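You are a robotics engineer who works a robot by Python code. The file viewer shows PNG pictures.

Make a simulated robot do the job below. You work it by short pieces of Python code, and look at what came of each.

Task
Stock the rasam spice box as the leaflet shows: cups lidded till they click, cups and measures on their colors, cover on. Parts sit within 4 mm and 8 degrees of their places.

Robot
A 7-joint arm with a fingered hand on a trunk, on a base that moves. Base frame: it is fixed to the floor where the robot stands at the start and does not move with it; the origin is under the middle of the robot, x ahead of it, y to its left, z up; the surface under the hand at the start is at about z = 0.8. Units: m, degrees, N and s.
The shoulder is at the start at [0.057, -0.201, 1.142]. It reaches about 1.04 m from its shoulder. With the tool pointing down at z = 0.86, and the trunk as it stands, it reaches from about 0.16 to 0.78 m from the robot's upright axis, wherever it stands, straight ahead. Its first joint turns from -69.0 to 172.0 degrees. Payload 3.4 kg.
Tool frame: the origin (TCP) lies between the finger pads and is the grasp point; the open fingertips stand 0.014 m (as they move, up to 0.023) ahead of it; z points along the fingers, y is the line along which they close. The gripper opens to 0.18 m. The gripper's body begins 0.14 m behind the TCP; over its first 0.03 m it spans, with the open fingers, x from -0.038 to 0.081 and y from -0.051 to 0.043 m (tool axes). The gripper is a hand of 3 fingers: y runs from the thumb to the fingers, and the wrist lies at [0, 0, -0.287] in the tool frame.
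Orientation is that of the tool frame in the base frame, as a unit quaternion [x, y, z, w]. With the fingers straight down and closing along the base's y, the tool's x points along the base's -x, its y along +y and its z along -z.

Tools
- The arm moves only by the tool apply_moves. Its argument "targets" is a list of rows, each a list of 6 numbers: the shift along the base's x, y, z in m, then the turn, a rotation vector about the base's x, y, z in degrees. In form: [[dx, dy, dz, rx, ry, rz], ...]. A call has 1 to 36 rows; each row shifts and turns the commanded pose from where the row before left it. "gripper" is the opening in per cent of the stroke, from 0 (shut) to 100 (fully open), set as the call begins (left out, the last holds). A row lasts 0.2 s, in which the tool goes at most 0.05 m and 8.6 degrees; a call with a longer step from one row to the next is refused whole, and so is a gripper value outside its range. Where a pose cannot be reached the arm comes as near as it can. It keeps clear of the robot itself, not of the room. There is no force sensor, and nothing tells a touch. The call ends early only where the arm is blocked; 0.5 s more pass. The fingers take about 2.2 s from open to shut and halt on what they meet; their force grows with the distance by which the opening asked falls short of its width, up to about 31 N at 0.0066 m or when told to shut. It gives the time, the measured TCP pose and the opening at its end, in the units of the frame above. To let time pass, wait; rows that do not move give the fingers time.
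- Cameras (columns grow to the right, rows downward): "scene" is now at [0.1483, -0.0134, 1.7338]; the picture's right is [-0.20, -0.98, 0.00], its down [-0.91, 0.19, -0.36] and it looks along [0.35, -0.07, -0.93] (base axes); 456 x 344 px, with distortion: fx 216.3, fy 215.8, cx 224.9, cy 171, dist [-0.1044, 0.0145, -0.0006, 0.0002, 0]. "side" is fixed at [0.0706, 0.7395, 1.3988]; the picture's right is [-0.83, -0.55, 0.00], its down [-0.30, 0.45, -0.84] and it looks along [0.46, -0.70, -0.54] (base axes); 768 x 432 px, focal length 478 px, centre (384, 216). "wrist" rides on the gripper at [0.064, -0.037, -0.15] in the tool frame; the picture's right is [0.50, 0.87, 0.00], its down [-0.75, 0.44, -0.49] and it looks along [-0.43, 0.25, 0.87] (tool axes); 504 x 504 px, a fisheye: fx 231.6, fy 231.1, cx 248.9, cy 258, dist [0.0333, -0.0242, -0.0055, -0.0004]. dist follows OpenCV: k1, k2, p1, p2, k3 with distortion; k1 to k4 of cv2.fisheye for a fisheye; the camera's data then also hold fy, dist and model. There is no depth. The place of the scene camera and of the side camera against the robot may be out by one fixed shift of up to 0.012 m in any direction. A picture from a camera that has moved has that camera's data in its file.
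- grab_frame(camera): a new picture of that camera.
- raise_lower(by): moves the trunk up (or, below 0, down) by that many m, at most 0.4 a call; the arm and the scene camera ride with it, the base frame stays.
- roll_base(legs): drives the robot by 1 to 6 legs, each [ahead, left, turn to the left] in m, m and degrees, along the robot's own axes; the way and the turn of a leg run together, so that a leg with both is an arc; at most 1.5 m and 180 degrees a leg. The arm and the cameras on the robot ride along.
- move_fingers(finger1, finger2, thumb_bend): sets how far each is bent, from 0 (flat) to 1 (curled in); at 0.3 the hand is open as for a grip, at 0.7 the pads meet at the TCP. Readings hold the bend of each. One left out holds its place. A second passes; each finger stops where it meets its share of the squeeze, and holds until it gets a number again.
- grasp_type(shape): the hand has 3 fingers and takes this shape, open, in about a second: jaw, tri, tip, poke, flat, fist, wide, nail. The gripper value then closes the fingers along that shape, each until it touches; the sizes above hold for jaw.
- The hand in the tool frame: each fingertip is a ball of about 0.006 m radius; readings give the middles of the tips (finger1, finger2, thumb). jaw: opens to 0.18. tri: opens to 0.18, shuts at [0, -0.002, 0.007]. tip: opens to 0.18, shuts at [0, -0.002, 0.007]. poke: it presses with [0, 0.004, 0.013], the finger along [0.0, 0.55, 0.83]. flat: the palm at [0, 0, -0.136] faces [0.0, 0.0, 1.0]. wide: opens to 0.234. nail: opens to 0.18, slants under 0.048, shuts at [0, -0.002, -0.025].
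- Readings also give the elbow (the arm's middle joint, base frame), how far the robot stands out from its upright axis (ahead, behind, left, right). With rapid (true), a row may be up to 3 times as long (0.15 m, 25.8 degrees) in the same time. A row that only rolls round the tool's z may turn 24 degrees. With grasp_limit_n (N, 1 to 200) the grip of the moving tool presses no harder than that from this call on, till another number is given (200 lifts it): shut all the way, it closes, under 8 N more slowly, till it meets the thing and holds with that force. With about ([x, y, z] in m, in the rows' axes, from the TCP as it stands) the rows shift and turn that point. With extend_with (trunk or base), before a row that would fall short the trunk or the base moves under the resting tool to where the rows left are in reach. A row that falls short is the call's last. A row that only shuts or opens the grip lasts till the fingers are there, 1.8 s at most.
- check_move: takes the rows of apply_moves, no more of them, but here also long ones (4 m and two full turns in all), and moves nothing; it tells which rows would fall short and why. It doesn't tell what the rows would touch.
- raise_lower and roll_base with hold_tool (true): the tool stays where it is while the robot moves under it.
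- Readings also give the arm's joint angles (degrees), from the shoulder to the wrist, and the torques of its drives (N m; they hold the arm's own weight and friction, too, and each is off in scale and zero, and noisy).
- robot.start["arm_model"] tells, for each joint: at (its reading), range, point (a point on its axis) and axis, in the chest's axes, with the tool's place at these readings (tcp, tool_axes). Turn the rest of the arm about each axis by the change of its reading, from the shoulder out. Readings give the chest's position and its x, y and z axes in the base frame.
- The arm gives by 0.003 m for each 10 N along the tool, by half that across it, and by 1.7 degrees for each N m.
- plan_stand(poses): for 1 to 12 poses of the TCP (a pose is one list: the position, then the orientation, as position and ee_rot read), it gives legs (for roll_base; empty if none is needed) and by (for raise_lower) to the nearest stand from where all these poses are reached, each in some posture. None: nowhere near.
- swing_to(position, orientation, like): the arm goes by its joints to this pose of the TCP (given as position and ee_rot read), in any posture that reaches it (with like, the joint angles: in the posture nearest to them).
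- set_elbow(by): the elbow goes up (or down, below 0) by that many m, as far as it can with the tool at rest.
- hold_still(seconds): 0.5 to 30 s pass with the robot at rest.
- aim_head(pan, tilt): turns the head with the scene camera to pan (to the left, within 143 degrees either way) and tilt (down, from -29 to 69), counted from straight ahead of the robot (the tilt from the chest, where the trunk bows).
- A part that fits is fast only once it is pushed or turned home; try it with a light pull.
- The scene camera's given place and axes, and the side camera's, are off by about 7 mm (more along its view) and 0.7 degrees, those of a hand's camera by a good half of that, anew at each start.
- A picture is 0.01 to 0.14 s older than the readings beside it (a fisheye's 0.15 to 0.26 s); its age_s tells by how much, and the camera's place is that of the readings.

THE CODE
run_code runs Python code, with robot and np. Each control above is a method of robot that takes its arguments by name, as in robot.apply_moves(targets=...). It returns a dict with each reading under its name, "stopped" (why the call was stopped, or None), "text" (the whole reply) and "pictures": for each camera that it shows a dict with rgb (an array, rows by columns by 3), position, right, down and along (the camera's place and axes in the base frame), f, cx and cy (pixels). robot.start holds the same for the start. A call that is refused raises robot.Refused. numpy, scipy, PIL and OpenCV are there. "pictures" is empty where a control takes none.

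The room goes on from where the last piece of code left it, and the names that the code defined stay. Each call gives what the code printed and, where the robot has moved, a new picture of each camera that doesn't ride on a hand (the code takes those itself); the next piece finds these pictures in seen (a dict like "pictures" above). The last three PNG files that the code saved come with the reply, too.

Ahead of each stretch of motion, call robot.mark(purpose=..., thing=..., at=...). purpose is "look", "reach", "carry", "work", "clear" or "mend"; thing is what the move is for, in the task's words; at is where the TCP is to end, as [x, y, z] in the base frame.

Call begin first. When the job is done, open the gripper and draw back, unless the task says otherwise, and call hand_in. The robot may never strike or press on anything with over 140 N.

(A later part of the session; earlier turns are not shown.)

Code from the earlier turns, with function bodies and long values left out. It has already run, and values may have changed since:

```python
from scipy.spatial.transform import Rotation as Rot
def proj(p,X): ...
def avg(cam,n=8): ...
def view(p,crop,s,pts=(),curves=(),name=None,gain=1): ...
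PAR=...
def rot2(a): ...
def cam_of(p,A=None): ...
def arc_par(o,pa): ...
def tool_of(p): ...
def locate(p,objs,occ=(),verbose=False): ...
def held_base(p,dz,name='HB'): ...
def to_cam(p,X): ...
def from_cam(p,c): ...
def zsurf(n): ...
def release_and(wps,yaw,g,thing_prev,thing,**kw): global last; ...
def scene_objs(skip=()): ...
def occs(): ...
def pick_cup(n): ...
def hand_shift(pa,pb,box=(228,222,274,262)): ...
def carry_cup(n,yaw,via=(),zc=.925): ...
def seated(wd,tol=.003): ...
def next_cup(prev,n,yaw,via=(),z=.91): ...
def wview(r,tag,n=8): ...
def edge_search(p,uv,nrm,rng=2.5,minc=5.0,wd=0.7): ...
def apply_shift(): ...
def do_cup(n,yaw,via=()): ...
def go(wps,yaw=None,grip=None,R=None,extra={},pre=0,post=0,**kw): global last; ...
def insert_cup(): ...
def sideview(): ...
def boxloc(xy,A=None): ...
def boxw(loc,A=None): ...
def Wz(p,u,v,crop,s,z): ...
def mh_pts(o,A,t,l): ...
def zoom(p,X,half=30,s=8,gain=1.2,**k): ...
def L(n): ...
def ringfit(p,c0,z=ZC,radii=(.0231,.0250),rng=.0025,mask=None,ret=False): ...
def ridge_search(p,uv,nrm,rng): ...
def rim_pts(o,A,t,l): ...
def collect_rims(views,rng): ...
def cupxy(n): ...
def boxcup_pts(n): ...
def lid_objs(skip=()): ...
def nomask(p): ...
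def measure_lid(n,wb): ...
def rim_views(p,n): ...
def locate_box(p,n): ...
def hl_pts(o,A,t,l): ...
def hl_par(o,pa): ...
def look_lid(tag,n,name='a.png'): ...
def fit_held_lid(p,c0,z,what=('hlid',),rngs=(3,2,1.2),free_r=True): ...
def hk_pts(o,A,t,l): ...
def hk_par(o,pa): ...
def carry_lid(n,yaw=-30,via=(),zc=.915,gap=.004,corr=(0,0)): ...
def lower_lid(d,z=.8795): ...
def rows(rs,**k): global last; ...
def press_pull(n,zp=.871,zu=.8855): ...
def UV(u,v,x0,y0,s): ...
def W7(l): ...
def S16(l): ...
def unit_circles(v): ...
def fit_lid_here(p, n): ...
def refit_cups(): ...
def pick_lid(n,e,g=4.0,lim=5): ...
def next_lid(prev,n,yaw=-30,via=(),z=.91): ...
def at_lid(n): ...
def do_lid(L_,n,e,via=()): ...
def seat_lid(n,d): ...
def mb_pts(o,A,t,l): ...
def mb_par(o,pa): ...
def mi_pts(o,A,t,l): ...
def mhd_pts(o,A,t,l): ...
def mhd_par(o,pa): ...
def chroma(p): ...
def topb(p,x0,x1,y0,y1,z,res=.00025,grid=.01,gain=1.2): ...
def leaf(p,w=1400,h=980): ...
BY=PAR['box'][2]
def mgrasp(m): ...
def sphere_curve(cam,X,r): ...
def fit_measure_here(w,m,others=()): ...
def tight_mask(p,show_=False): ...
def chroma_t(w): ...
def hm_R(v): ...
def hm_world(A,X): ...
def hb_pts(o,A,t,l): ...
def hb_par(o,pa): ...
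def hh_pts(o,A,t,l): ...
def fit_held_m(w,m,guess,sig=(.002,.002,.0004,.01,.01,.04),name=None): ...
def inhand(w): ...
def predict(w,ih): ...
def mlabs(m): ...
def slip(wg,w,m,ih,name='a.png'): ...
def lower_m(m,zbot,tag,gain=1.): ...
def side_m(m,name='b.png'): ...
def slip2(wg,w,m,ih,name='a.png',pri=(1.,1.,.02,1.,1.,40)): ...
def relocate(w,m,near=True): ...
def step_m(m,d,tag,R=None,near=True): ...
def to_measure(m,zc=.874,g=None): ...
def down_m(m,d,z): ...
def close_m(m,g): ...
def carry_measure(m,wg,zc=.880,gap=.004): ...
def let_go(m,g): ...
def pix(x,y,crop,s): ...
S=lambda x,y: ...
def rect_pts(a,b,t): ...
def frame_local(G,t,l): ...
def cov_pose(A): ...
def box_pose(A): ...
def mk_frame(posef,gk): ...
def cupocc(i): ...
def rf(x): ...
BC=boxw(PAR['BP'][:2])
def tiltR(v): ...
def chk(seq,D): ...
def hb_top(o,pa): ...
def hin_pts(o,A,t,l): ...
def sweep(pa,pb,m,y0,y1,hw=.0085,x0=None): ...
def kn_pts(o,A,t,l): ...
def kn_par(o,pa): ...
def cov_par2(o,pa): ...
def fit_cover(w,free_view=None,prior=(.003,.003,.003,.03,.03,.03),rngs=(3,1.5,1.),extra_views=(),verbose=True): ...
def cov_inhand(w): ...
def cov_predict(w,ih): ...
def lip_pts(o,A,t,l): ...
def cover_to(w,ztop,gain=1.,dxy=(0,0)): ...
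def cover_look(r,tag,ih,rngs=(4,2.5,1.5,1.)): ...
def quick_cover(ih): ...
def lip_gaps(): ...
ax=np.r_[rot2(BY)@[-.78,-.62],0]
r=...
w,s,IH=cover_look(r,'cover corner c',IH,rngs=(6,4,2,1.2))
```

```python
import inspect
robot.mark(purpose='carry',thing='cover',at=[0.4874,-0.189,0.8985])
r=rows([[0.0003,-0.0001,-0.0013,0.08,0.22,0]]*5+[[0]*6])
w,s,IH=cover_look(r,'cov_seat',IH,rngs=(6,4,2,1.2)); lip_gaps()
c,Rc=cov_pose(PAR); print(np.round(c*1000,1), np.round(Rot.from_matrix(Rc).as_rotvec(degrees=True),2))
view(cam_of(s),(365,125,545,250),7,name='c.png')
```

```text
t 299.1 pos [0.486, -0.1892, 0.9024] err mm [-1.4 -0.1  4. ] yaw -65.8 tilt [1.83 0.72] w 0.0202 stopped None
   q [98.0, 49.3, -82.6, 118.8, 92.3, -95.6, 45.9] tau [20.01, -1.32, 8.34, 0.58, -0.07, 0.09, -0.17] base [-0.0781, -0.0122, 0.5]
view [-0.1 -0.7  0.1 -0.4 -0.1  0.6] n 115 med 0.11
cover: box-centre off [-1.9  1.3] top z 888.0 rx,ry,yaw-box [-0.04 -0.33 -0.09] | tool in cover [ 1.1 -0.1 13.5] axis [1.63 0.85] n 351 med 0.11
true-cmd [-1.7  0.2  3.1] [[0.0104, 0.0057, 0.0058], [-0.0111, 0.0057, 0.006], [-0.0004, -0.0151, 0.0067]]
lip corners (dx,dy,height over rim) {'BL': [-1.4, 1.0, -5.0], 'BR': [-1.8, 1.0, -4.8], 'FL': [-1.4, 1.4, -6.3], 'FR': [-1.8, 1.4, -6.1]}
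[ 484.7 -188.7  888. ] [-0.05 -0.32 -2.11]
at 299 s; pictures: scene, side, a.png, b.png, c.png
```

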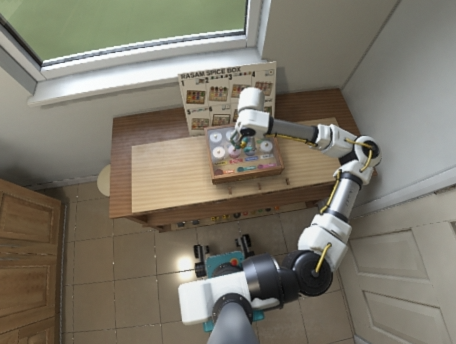

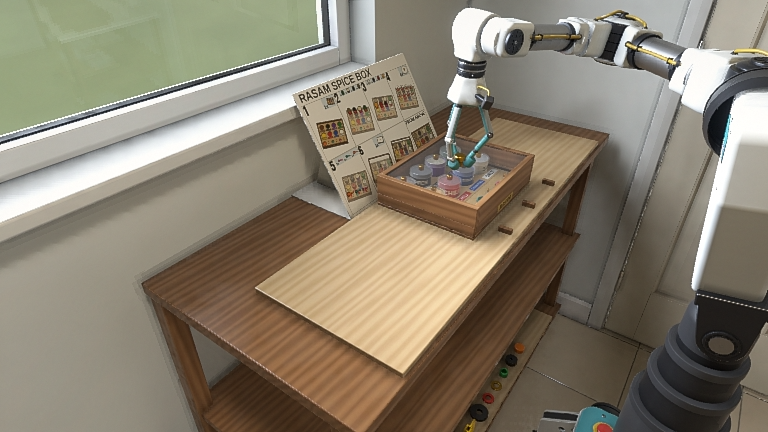

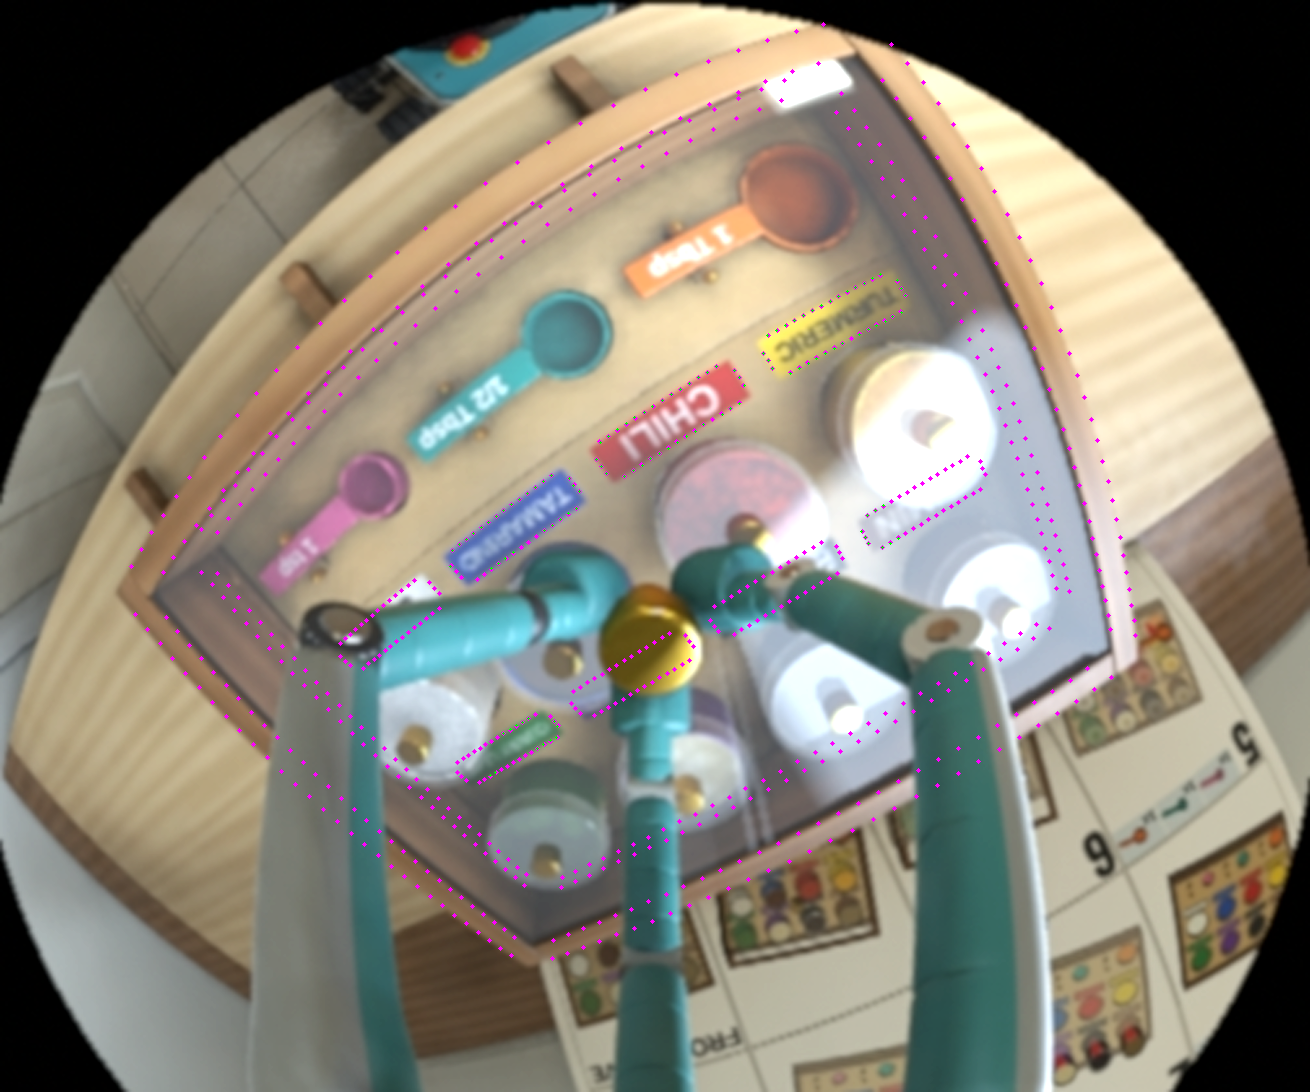

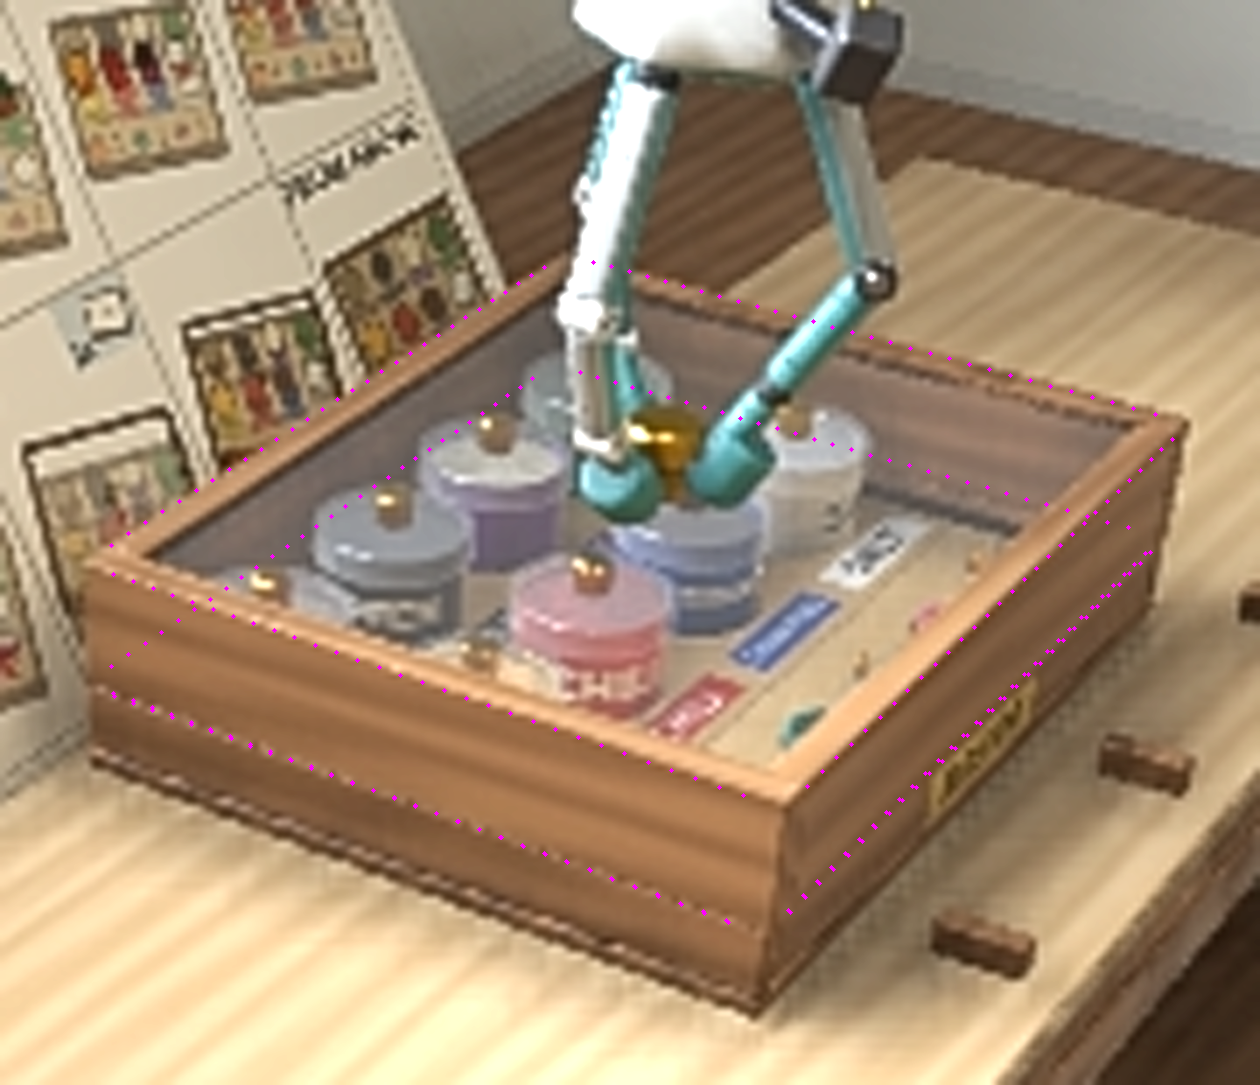

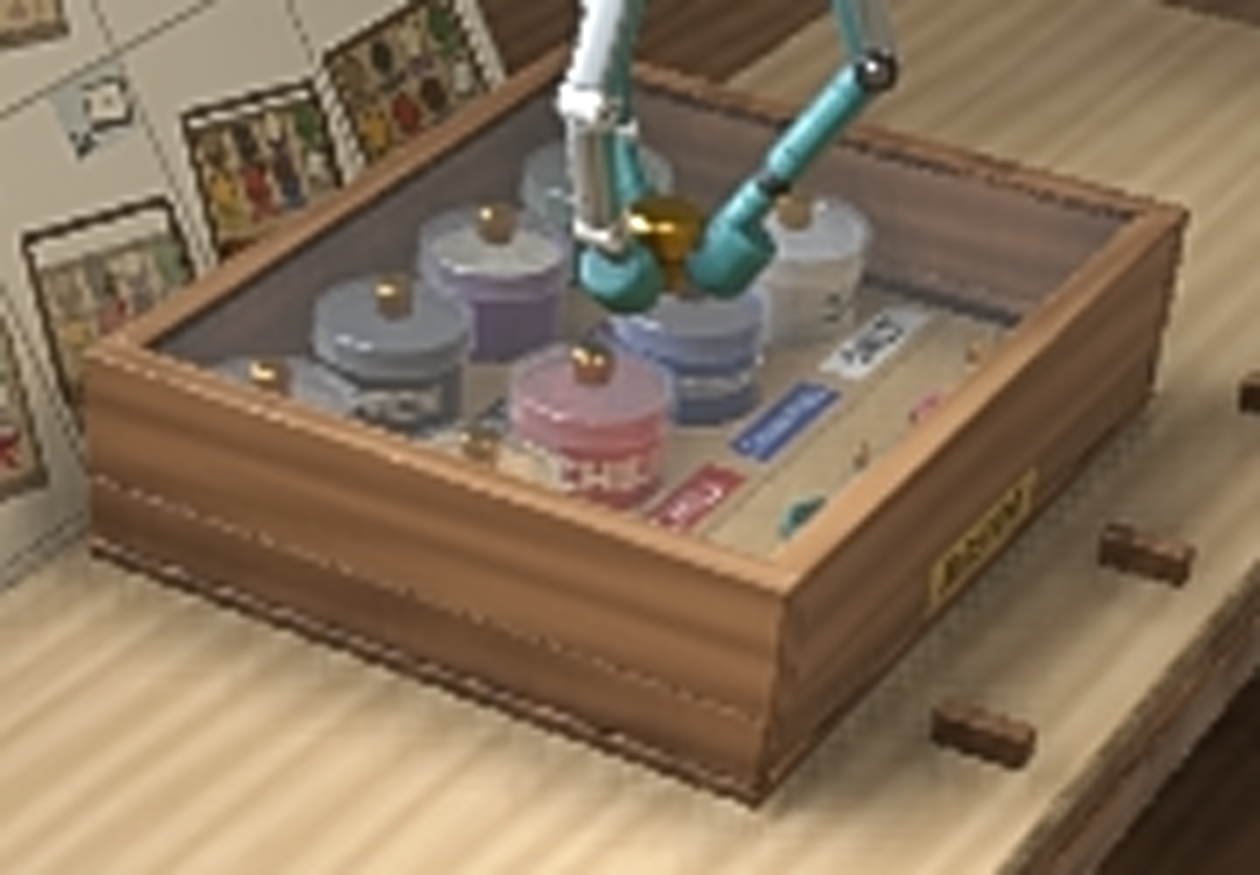

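```python
for k,v in PAR.items():
    try: print(k, np.round(np.array(v,float)*1,4).tolist())
    except Exception as e: print(k, v)
s=avg('side',48)
view(cam_of(s),(370,165,490,245),11,name='a.png')
view(cam_of(s),(460,140,545,245),11,name='b.png')
h=avg('scene',48)
view(cam_of(h),(195,115,295,195),12,name='c.png')
```

```text
[0.0002, -0.0006, -0.0, -0.0012, 0.0002, -0.0]
vat turmeric#21 [-0.001, -0.0003, -0.0031, -0.0003, 0.0015, 0.0006]
vgrip turmeric#22 [-0.0008, -0.001, 0.0, -0.0, 0.0007, -0.0004]
vlow turmeric#23 [-0.0002, 0.0025, -0.0023, 0.0002, -0.0023, 0.0003]
vin turmeric#24 [0.0003, 0.0002, 0.0011, -0.0009, -0.0003, 0.001]
vat chili#25 [0.0, 0.0008, -0.0023, -0.0001, -0.0014, 0.0019]
vgrip chili#26 [0.0005, -0.0003, 0.0007, -0.0, 0.0004, 0.0004]
vlow chili#27 [-0.0008, 0.0009, -0.0016, 0.0002, 0.0007, 0.0008]
vin chili#28 [0.0001, 0.0007, 0.0003, 0.001, -0.0004, -0.0017]
vat tamarind#29 [0.0003, 0.0003, 0.0002, -0.0021, 0.0007, -0.0014]
mh_orange [-0.1247, 0.1206, 0.0213]
mh_teal [-0.1249, 0.024, 0.0158]
mh_pink [-0.1249, -0.0678, 0.0134]
vgrip tamarind#30 [0.0009, -0.0002, 0.0012, -0.0009, 0.0004, -0.001]
vlow tamarind#31 [-0.0004, 0.0007, -0.0034, 0.0013, -0.0003, -0.0004]
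vin tamarind#32 [0.0, 0.0004, -0.0008, 0.0007, -0.001, 0.0001]
vat salt#33 [0.0, -0.0011, -0.0001, -0.001, -0.0004, -0.0001]
vgrip salt#34 [-0.0003, -0.0009, 0.0005, -0.0002, 0.0009, 0.0008]
vlow salt#35 [0.0004, -0.0005, 0.0001, 0.0001, -0.0002, -0.0001]
vin salt#36 [-0.0005, 0.0005, -0.0002, 0.0013, -0.0013, 0.0]
rim [0.0242, 0.863]
c_cumin [0.0008, 0.0007]
c_pepper [-0.0012, 0.0009]
c_garlic [0.0002, 0.0013]
c_green [-0.0005, 0.0009]
c_turmeric [0.0008, -0.0002]
c_chili [0.0004, 0.0002]
c_tamarind [0.0016, 0.0002]
c_salt [0.0008, -0.001]
vat L3#37 [-0.0, -0.0009, 0.0003, -0.0015, -0.0006, 0.0006]
vgrip L3#38 [-0.0002, -0.0004, 0.0012, -0.0002, -0.0003, -0.001]
HL [0.4861, -0.2273]
HK [0.4864, -0.2269]
HLz [0.8803]
vlid over turmeric#39 [0.0005, 0.0005, -0.0013, -0.0011, -0.0005, -0.0016]
vlid over turmeric b#40 [0.0005, 0.0005, -0.0013, -0.001, -0.0004, -0.0016]
HLr [0.027]
vlid on#41 [-0.0, -0.0003, 0.0004, -0.0007, -0.001, -0.0012]
vlid pressed#42 [0.0003, 0.0004, 0.0008, -0.0004, -0.0008, -0.0011]
vlid pulled#43 [-0.0011, -0.0007, 0.002, 0.0002, -0.0005, -0.0011]
vat L2#44 [-0.0002, -0.0007, 0.0011, -0.0013, -0.0002, -0.001]
vgrip L2#45 [-0.0007, 0.0016, -0.0002, 0.0008, -0.0002, 0.0007]
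vlid over cumin#46 [0.0001, 0.0009, 0.0001, 0.0001, -0.0, 0.0001]
vlid on#47 [-0.0003, 0.0009, -0.0004, -0.0003, 0.0001, 0.0008]
vlid on#48 [0.0002, -0.0004, 0.0019, 0.0006, 0.0, -0.0014]
vpressed cumin#49 [-0.0003, -0.0003, 0.0004, -0.0002, 0.0008, -0.0013]
vpulled cumin#50 [-0.0005, -0.0016, 0.002, -0.0003, -0.0009, -0.0008]
vcrossed#51 [-0.0005, -0.0016, 0.002, -0.0003, -0.001, -0.0008]
vcrossed2#52 [-0.0006, 0.0019, -0.0024, 0.0004, 0.0029, -0.0004]
vreleased#53 [-0.0004, 0.0004, 0.0008, 0.0, 0.0, -0.0001]
vat L1#54 [0.0, 0.0, 0.0, 0.0, 0.0, 0.0]
vgrip L1#55 [0.0, 0.0, 0.0, 0.0, 0.0, 0.0]
vlid over pepper#56 [-0.0006, 0.0003, -0.0008, 0.0003, 0.0015, -0.0005]
vlid on pepper#57 [0.0007, 0.0006, 0.0002, 0.0009, -0.0002, 0.0006]
vpressed pepper#58 [-0.0005, 0.0007, 0.0007, 0.0013, 0.0013, -0.0011]
vpulled pepper#59 [0.0002, -0.0009, -0.0001, 0.0006, 0.0006, -0.0013]
vat L7#60 [0.0, 0.0, 0.0, 0.0, 0.0, 0.0]
vgrip L7#61 [0.0, 0.0, 0.0, 0.0, 0.0, 0.0]
vlid over chili#62 [-0.0004, -0.0002, 0.0007, -0.0001, 0.0011, -0.0008]
vlid on chili#63 [0.0005, -0.0004, -0.0006, -0.0007, 0.0008, 0.0]
vpressed chili#64 [-0.0002, -0.0008, -0.0003, -0.002, 0.0006, -0.0004]
vpulled chili#65 [-0.0006, -0.0011, 0.0021, -0.0012, 0.0009, -0.0008]
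vat L8#66 [0.0, 0.0, 0.0, 0.0, 0.0, 0.0]
vgrip L8#67 [0.0, 0.0, 0.0, 0.0, 0.0, 0.0]
vlid over garlic#68 [0.0001, -0.002, 0.0007, -0.0001, 0.0008, -0.0009]
vlid on garlic#69 [0.0013, 0.0004, -0.0004, 0.0006, -0.0002, -0.0015]
vlid on#70 [0.0013, 0.0004, -0.0004, 0.0006, -0.0002, -0.0015]
vpressed garlic#71 [0.0002, -0.0007, 0.0008, 0.0005, 0.0011, -0.0003]
vpulled garlic#72 [-0.0003, 0.0002, 0.0007, 0.0011, 0.0015, -0.0011]
vstand B#73 [-0.0023, -0.0015, -0.0002, -0.0017, -0.0017, -0.0001]
vat L5#74 [0.0, 0.0, 0.0, 0.0, 0.0, 0.0]
vgrip L5#75 [0.0, 0.0, 0.0, 0.0, 0.0, 0.0]
vlid over green#76 [0.0011, -0.0009, 0.0016, 0.0002, 0.0019, 0.0004]
vlid on green#77 [0.0012, -0.0002, -0.0004, 0.0002, 0.0012, 0.0003]
vpressed green#78 [0.0001, -0.0004, 0.0013, 0.0005, 0.0017, 0.0022]
vpulled green#79 [0.0005, -0.0007, 0.0008, -0.0001, 0.0019, 0.0003]
vat L6#80 [0.0, 0.0, 0.0, 0.0, 0.0, 0.0]
vgrip L6#81 [0.0, 0.0, 0.0, 0.0, 0.0, 0.0]
vlid over salt#82 [0.0011, 0.002, -0.0008, 0.0008, -0.002, -0.0019]
vlid on salt#83 [0.0003, 0.0003, 0.0017, 0.0004, 0.0005, -0.0011]
vpressed salt#84 [0.0003, -0.0008, 0.0007, -0.0006, 0.0006, -0.0012]
vpulled salt#85 [0.0002, -0.0004, 0.003, 0.0005, 0.0016, -0.0009]
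vat L4#86 [0.0, 0.0, 0.0, 0.0, 0.0, 0.0]
vgrip L4#87 [0.0, 0.0, 0.0, 0.0, 0.0, 0.0]
vlid over tamarind#88 [-0.0, 0.0007, -0.0016, -0.0003, -0.0003, -0.0015]
vlid on tamarind#89 [-0.0003, 0.0002, -0.0, -0.0002, 0.0001, -0.0001]
vpressed tamarind#90 [-0.0002, -0.0013, 0.001, -0.0008, 0.0007, -0.0004]
vpulled tamarind#91 [-0.0002, -0.001, 0.001, -0.0004, 0.0005, 0.0005]
m_pink [0.3253, -0.0555, -0.0379]
m_orange [0.3219, -0.1846, -0.0359]
m_teal [0.3164, -0.3145, -0.0308]
mr_pink [0.0126]
mr_orange [0.0203]
mr_teal [0.0148]
mg [0.8252, 0.0074, 0.0677, 0.002, 0.8254]
mth [0.0]
vhover teal#92 [-0.0007, -0.0017, 0.001, -0.0016, 0.0015, 0.001]
vat teal#93 [0.0009, -0.0, -0.0003, -0.0008, -0.0007, -0.0003]
vgrip teal#94 [0.0006, -0.0004, 0.0002, -0.001, 0.0, 0.0001]
HM [0.3991, -0.2565, 0.8324, 0.0455, -0.1025, -0.0353]
vteal over hole#95 [-0.0004, 0.001, -0.0009, 0.0006, 0.001, 0.0002]
vteal at mouth#96 [0.0006, 0.0009, 0.0013, -0.0003, 0.0005, -0.0031]
vteal in#97 [0.0015, -0.0005, -0.0, -0.0006, -0.0006, 0.001]
vteal let go#98 [0.0, -0.0005, -0.0002, -0.0006, 0.0008, 0.0006]
vhover orange#99 [0.001, 0.0007, -0.001, -0.0, -0.0011, -0.0012]
vat orange#100 [0.0001, 0.0004, 0.001, -0.0006, 0.0005, -0.001]
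vgrip orange#101 [-0.0001, 0.0004, 0.0013, -0.0008, 0.0007, -0.0013]
vorange over hole#102 [0.0002, 0.0005, 0.0012, 0.0, -0.0, -0.0005]
vorange at mouth#103 [-0.0003, 0.0004, 0.0001, 0.0002, 0.0004, 0.0001]
vorange in#104 [-0.0001, -0.0001, 0.0005, -0.0003, 0.0, -0.0002]
vorange let go#105 [0.0009, 0.0006, 0.0, 0.0006, -0.0008, 0.0006]
vhover pink#106 [-0.0, 0.0014, -0.0005, 0.0017, 0.0002, 0.0001]
vat pink#107 [0.0005, 0.001, -0.0003, 0.0012, -0.0004, 0.0005]
vgrip pink#108 [0.0002, -0.0001, 0.0003, -0.0005, -0.0004, -0.0002]
vpink over hole#109 [-0.0004, -0.0006, 0.0003, -0.0004, 0.0002, 0.001]
vpink at mouth#110 [-0.0004, 0.0007, 0.0001, 0.0007, 0.0004, 0.0002]
vpink in#111 [-0.001, 0.0001, 0.001, 0.0, 0.0011, -0.0001]
vpink let go#112 [0.0001, -0.0001, 0.0009, -0.0001, 0.0003, 0.0001]
vpink let go#113 [0.0004, 0.0004, 0.0006, 0.0002, -0.0003, 0.0004]
BP [-0.0414, 0.0005, 0.842, 0.0003]
BG [0.1243, 0.1539, 0.0315, 0.0069]
CG [0.1246, 0.1549, 0.0441, 0.0126]
CP [0.4847, -0.1887, 0.888, -0.0008, -0.0057, -0.0369]
vafter pink#114 [0.0002, 0.0004, 0.0012, 0.0002, 0.0002, 0.0002]
rin_m [0.0101]
vstand C#115 [0.0012, 0.0001, -0.0007, 0.0034, 0.0002, 0.002]
KN [0.0136, 0.0228, 0.009, 0.0091]
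kz [-0.0011]
kxy [0.0002, -0.0009]
vat cover#116 [0.0009, 0.0001, 0.0006, -0.0028, -0.0, 0.0005]
vgrip cover#117 [0.0, 0.0, 0.0, 0.0, 0.0, 0.0]
vcover lifted#118 [0.0, 0.0, 0.0, 0.0, 0.0, 0.0]
lip [0.0516]
vcover over box#119 [0.0016, -0.0006, -0.0, -0.0008, -0.0017, -0.0008]
vcover at lids#120 [0.0009, -0.0001, 0.0008, 0.0004, -0.0011, 0.0005]
vq#434104540 [0.0, 0.0, 0.0, 0.0, 0.0, 0.0]
vq#147280359 [0.0, 0.0, 0.0, 0.0, 0.0, 0.0]
vq#761949193 [0.0, 0.0, 0.0, 0.0, 0.0, 0.0]
vq#722937111 [0.0, 0.0, 0.0, 0.0, 0.0, 0.0]
vq#79849129 [0.0, 0.0, 0.0, 0.0, 0.0, 0.0]
vcover at lids b#121 [0.0009, -0.0, 0.0012, 0.0007, -0.001, 0.0006]
vcover at rim#122 [0.0007, 0.0001, 0.0, 0.0004, -0.0005, -0.0]
vcover on#123 [0.0001, -0.0004, 0.0006, -0.0001, 0.0002, -0.0002]
vcover corner#124 [0.0008, -0.0014, -0.0004, -0.0011, -0.0007, -0.0001]
vcover corner b#125 [0.0003, -0.0007, 0.0003, -0.0009, 0.0014, -0.0044]
vcover corner c#126 [-0.0, 0.0002, 0.0008, 0.0005, -0.0, 0.0004]
vcov_seat#127 [-0.0001, -0.0007, 0.0001, -0.0004, -0.0001, 0.0006]
at 299 s; pictures: a.png, b.png, c.png
```

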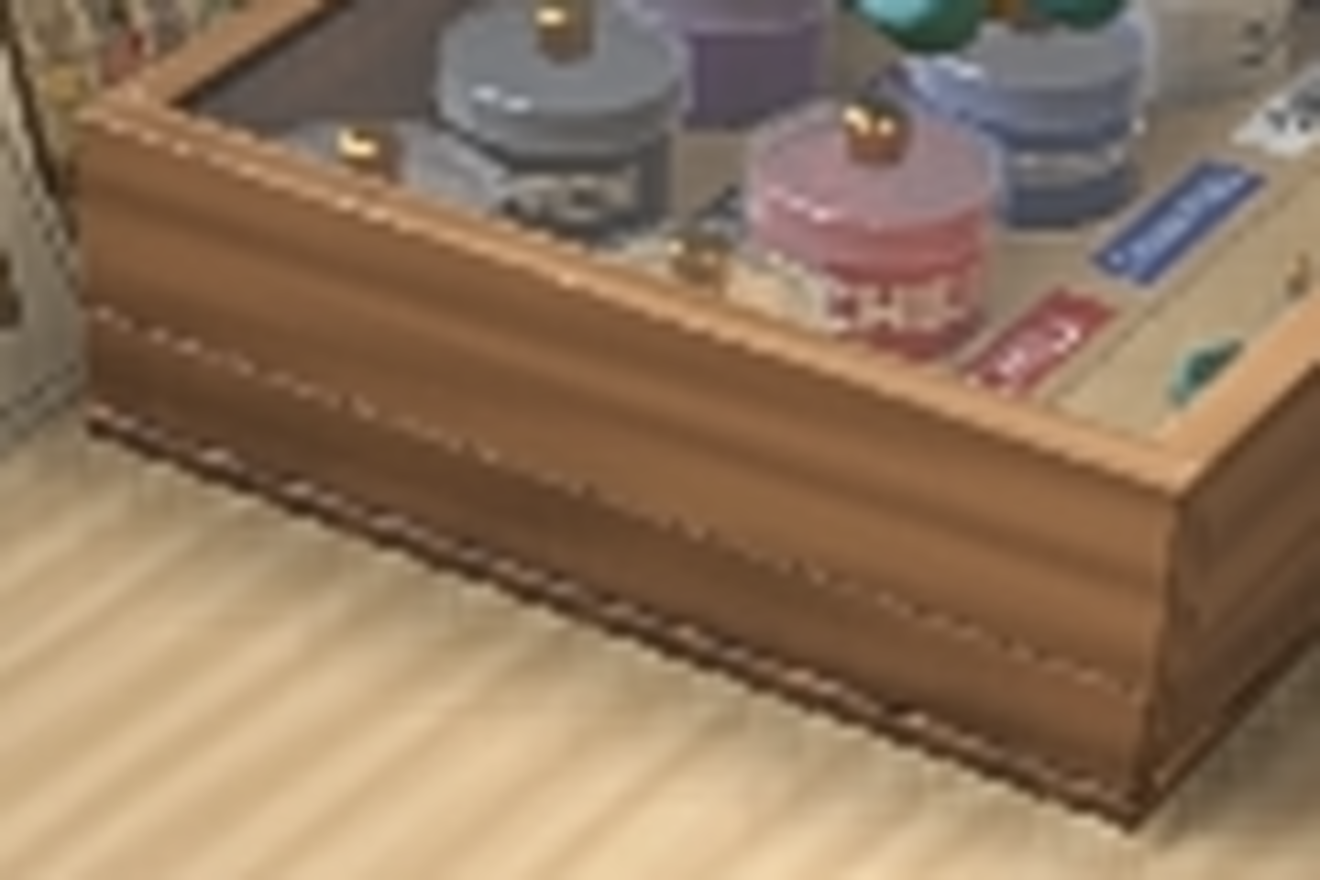

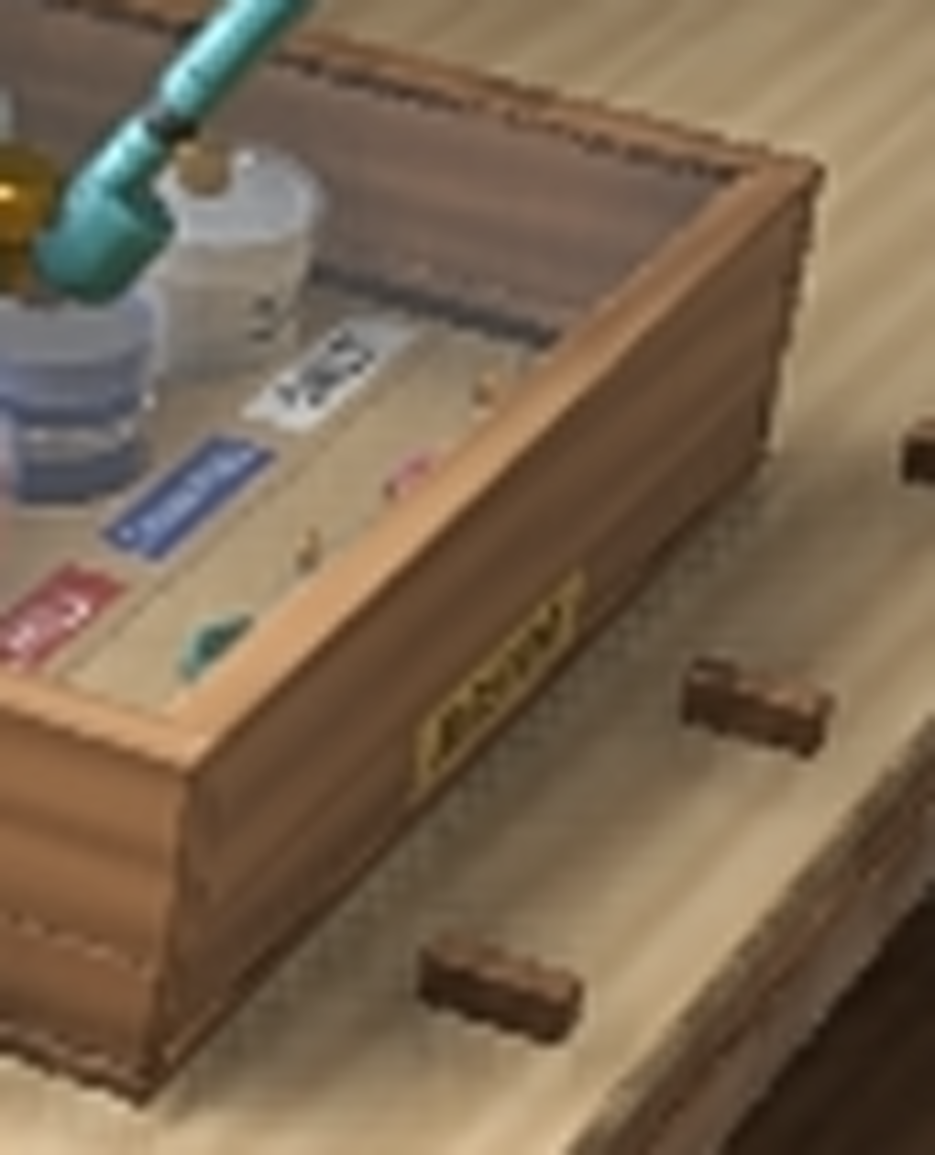

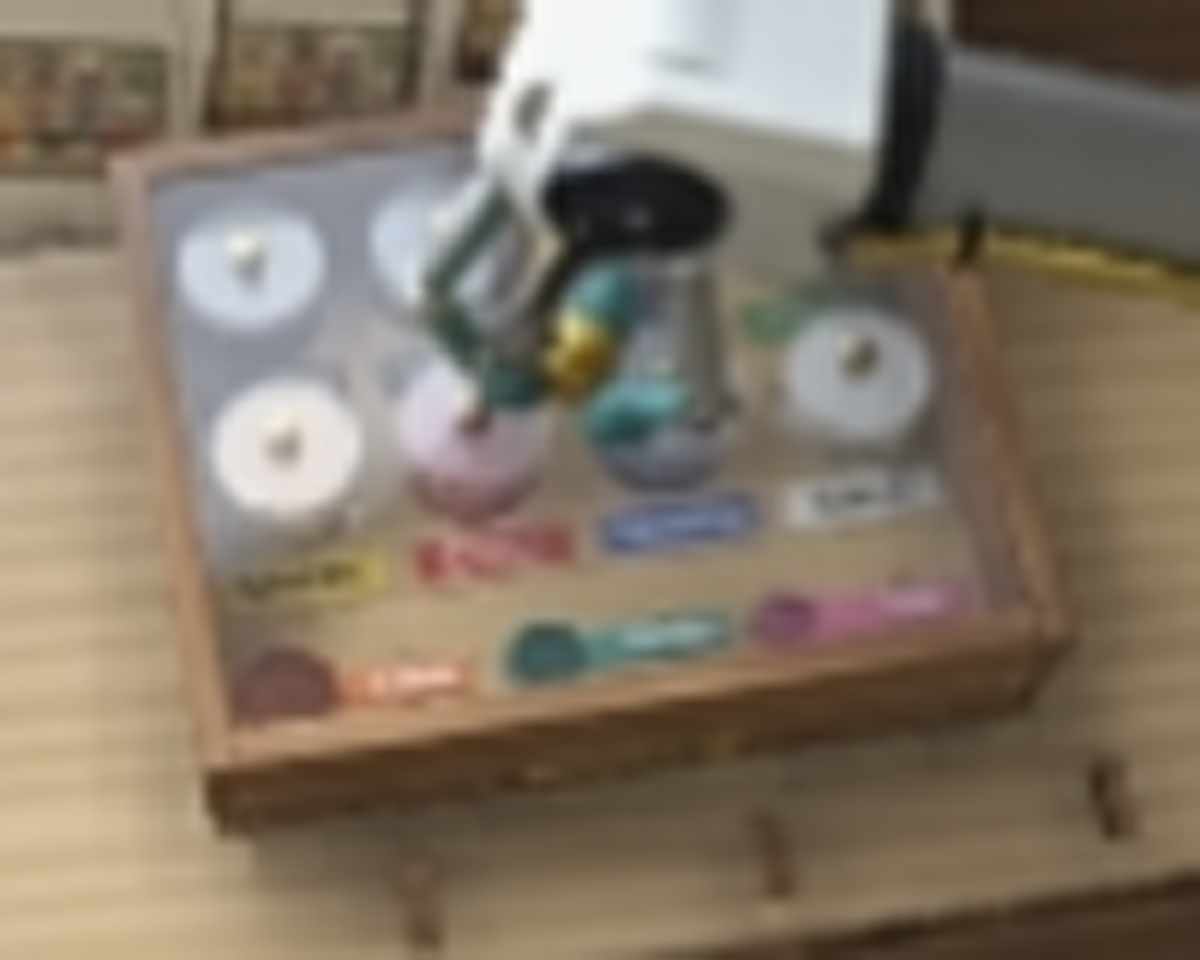

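```python
from scipy.ndimage import map_coordinates
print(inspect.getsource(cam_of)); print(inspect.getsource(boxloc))
cs=cam_of(s); print(cs.keys())
img=np.asarray(s['rgb'],float)
cy_,sy_=np.cos(np.radians(BY)),np.sin(np.radians(BY))
def bw(x,y,z): 
    x,y,z=np.broadcast_arrays(x,y,z)
    return np.stack([BC[0]+cy_*x-sy_*y,BC[1]+sy_*x+cy_*y,z],-1)
import matplotlib
matplotlib.use('Agg')
import matplotlib.pyplot as plt
zz=np.arange(0.800,0.900,0.00025)
fig,ax=plt.subplots(2,1,figsize=(13,10))
for x0,x1 in ((-.115,-.06),(-.06,0),(0,.06),(.06,.115)):
    X=bw(np.linspace(x0,x1,200)[None],0.1541,zz[:,None]); uv=proj(cs,X.reshape(-1,3))
    p=map_coordinates(img[...,0],[uv[:,1],uv[:,0]],order=1).reshape(len(zz),-1).mean(1); ax[0].plot(zz*1000,p,label=f'x {x0}..{x1}')
for y0,y1 in ((-.14,-.07),(-.07,-.04),(.04,.09),(.09,.145)):
    X=bw(-0.1243,np.linspace(y0,y1,200)[None],zz[:,None]); uv=proj(cs,X.reshape(-1,3))
    p=map_coordinates(img[...,0],[uv[:,1],uv[:,0]],order=1).reshape(len(zz),-1).mean(1); ax[1].plot(zz*1000,p,label=f'y {y0}..{y1}')
for a in ax: a.legend(); a.grid(); a.set_xticks(range(800,901,5))
plt.tight_layout(); plt.savefig('a.png',dpi=90)
```

```text
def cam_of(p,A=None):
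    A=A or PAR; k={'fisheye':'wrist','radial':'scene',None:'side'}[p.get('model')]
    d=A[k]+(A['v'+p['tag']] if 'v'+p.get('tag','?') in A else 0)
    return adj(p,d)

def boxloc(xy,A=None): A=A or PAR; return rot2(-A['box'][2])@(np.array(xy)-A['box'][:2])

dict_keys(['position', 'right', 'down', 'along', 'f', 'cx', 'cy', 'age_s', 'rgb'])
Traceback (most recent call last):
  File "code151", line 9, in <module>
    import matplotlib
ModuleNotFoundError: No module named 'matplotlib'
at 299 s; pictures: none, as the robot has not moved
```

```python
from PIL import Image as _I, ImageDraw as _D
zz=np.arange(0.800,0.900,0.00025)
im=_I.new('RGB',(1300,900),'white'); d=_D.Draw(im)
cols=['red','green','blue','black']
def pl(p,k,i):
    d.line([(30+(z-0.8)*12500,(k+1)*440-v*1.7) for z,v in zip(zz,p)],fill=cols[i],width=1)
for z in range(800,901,5):
    d.line([(30+(z-800)*12.5,0),(30+(z-800)*12.5,900)],fill=(220,220,220)); d.text((30+(z-800)*12.5,885),str(z),fill='black')
PL=[]
for i,(x0,x1) in enumerate(((-.115,-.06),(-.06,0),(0,.06),(.06,.115))):
    X=bw(np.linspace(x0,x1,200)[None],0.1541,zz[:,None]); uv=proj(cs,X.reshape(-1,3))
    p=map_coordinates(img[...,0],[uv[:,1],uv[:,0]],order=1).reshape(len(zz),-1).mean(1); pl(p,0,i); PL.append(p)
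for i,(y0,y1) in enumerate(((-.14,-.07),(-.07,-.04),(.04,.09),(.09,.145))):
    X=bw(-0.1243,np.linspace(y0,y1,200)[None],zz[:,None]); uv=proj(cs,X.reshape(-1,3))
    p=map_coordinates(img[...,0],[uv[:,1],uv[:,0]],order=1).reshape(len(zz),-1).mean(1); pl(p,1,i)
im.save('a.png')
print(PAR['box'],BC,BY)
```

```text
[ 0.52790345 -0.19203429 -0.03533347] [ 0.486544   -0.19007514] -0.03533346752047597
at 299 s; pictures: a.png
```

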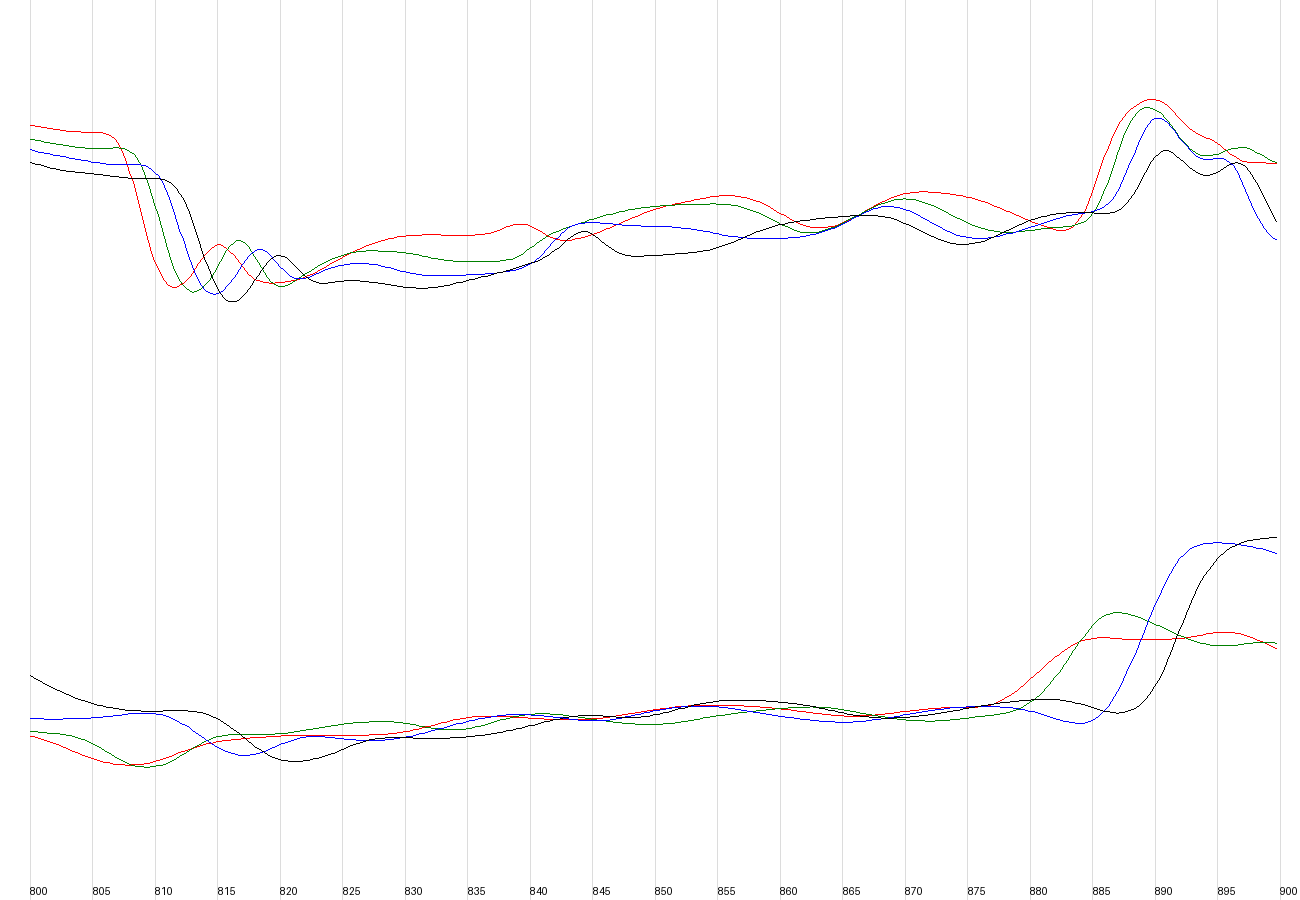

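```python
cy_,sy_=np.cos(BY),np.sin(BY)
def seam_plot(s,name='a.png'):
    global d
    cs=cam_of(s); img=np.asarray(s['rgb'],float)
    im=_I.new('RGB',(1300,900),'white'); d=_D.Draw(im)
    for z in range(800,901,5):
        d.line([(30+(z-800)*12.5,0),(30+(z-800)*12.5,900)],fill=(220,220,220)); d.text((30+(z-800)*12.5,885),str(z),fill='black')
    for i,(x0,x1) in enumerate(((-.115,-.06),(-.06,0),(0,.06),(.06,.115))):
        X=bw(np.linspace(x0,x1,200)[None],0.1541,zz[:,None]); uv=proj(cs,X.reshape(-1,3))
        p=map_coordinates(img[...,0],[uv[:,1],uv[:,0]],order=1).reshape(len(zz),-1).mean(1); pl(p,0,i)
    for i,(y0,y1) in enumerate(((-.14,-.07),(-.07,-.04),(.04,.09),(.09,.145))):
        X=bw(-0.1243,np.linspace(y0,y1,200)[None],zz[:,None]); uv=proj(cs,X.reshape(-1,3))
        p=map_coordinates(img[...,0],[uv[:,1],uv[:,0]],order=1).reshape(len(zz),-1).mean(1); pl(p,1,i)
    im.save(name)
seam_plot(s)
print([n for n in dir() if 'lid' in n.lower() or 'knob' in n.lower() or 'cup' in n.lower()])
```

```text
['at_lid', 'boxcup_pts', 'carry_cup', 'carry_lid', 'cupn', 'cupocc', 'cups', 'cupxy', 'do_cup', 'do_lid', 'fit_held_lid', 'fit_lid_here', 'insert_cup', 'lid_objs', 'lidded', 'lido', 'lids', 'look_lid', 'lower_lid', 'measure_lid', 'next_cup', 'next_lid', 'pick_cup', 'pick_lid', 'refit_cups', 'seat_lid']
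at 299 s; pictures: a.png
```

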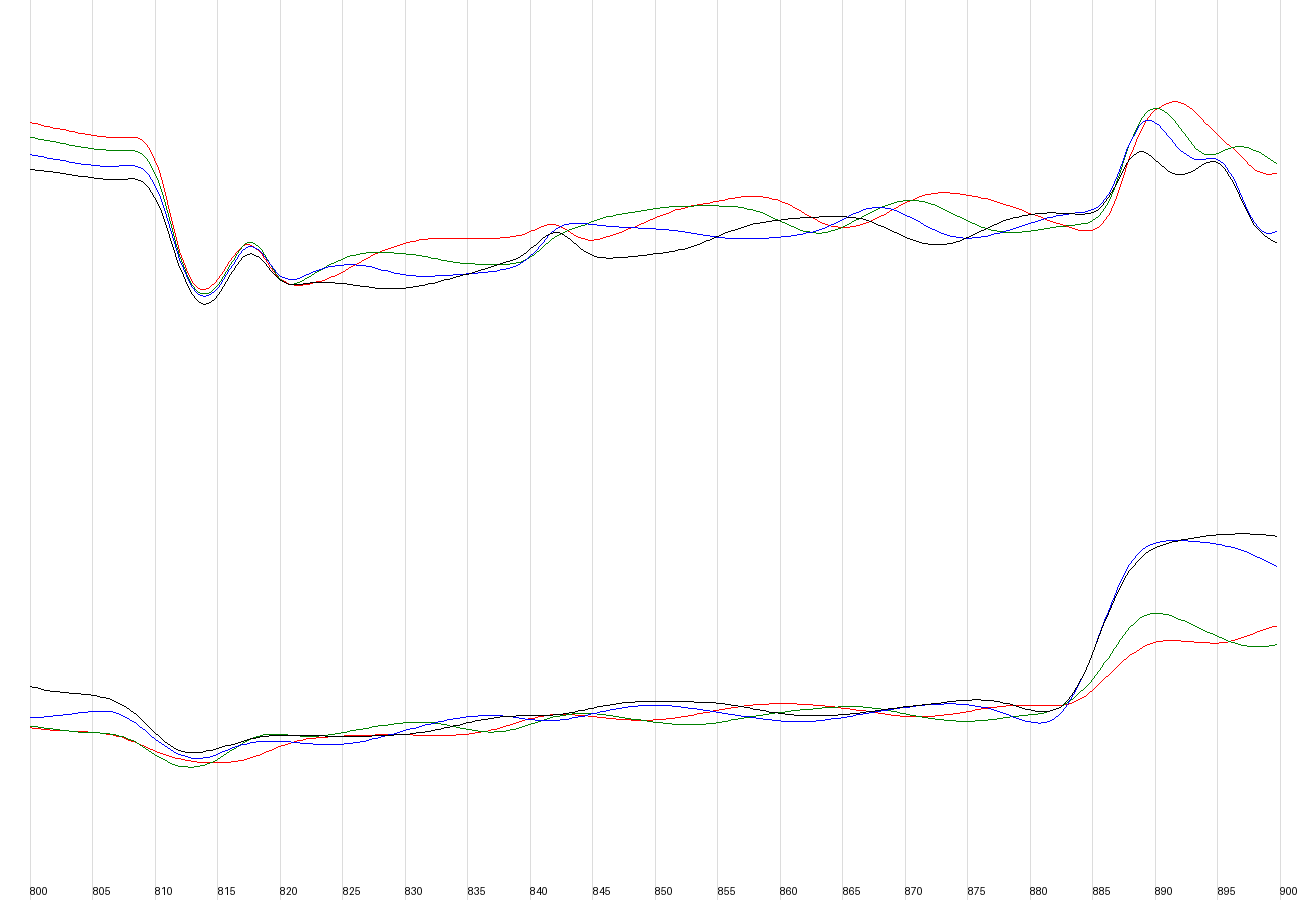

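```python
robot.mark(purpose='clear',thing='cover',at=[0.40,-0.27,1.02])
rows([[-0.0012,0,0.0036]])
r=rows([[0,0,0.0008],[0,0,0.0008],[0,0,0.0008]],gripper=28.)
print(r['fingertips'])
w=wview(r,'cover let go'); view(cam_of(w),(120,130,380,390),4,name='a.png')
s=avg('side',16); view(cam_of(s),(365,95,545,250),7,name='b.png')
```

```text
t 299.6 pos [0.486, -0.1893, 0.9026] err mm [-0.2 -0.2  0.6] yaw -65.9 tilt [1.77 0.63] w 0.0203 stopped None
   q [98.1, 49.3, -82.6, 118.7, 92.5, -95.7, 45.9] tau [22.66, -0.55, 10.38, 1.27, -0.2, -0.26, -0.09] base [-0.0783, -0.0122, 0.5]
t 301.5 pos [0.484, -0.1879, 0.9062] err mm [-2.2  1.2  1.8] yaw -65.8 tilt [1.93 0.66] w 0.0512 stopped None
   q [98.2, 49.4, -82.3, 118.8, 92.8, -96.0, 45.9] tau [21.73, 0.38, 9.38, 0.07, -0.71, -0.24, -0.25] base [-0.0783, -0.0122, 0.5]
[[0.0269, 0.0162, 0.0078], [-0.0277, 0.0164, 0.0074], [-0.0005, -0.0308, 0.0071]]
at 301 s; pictures: scene, side, a.png, b.png
```

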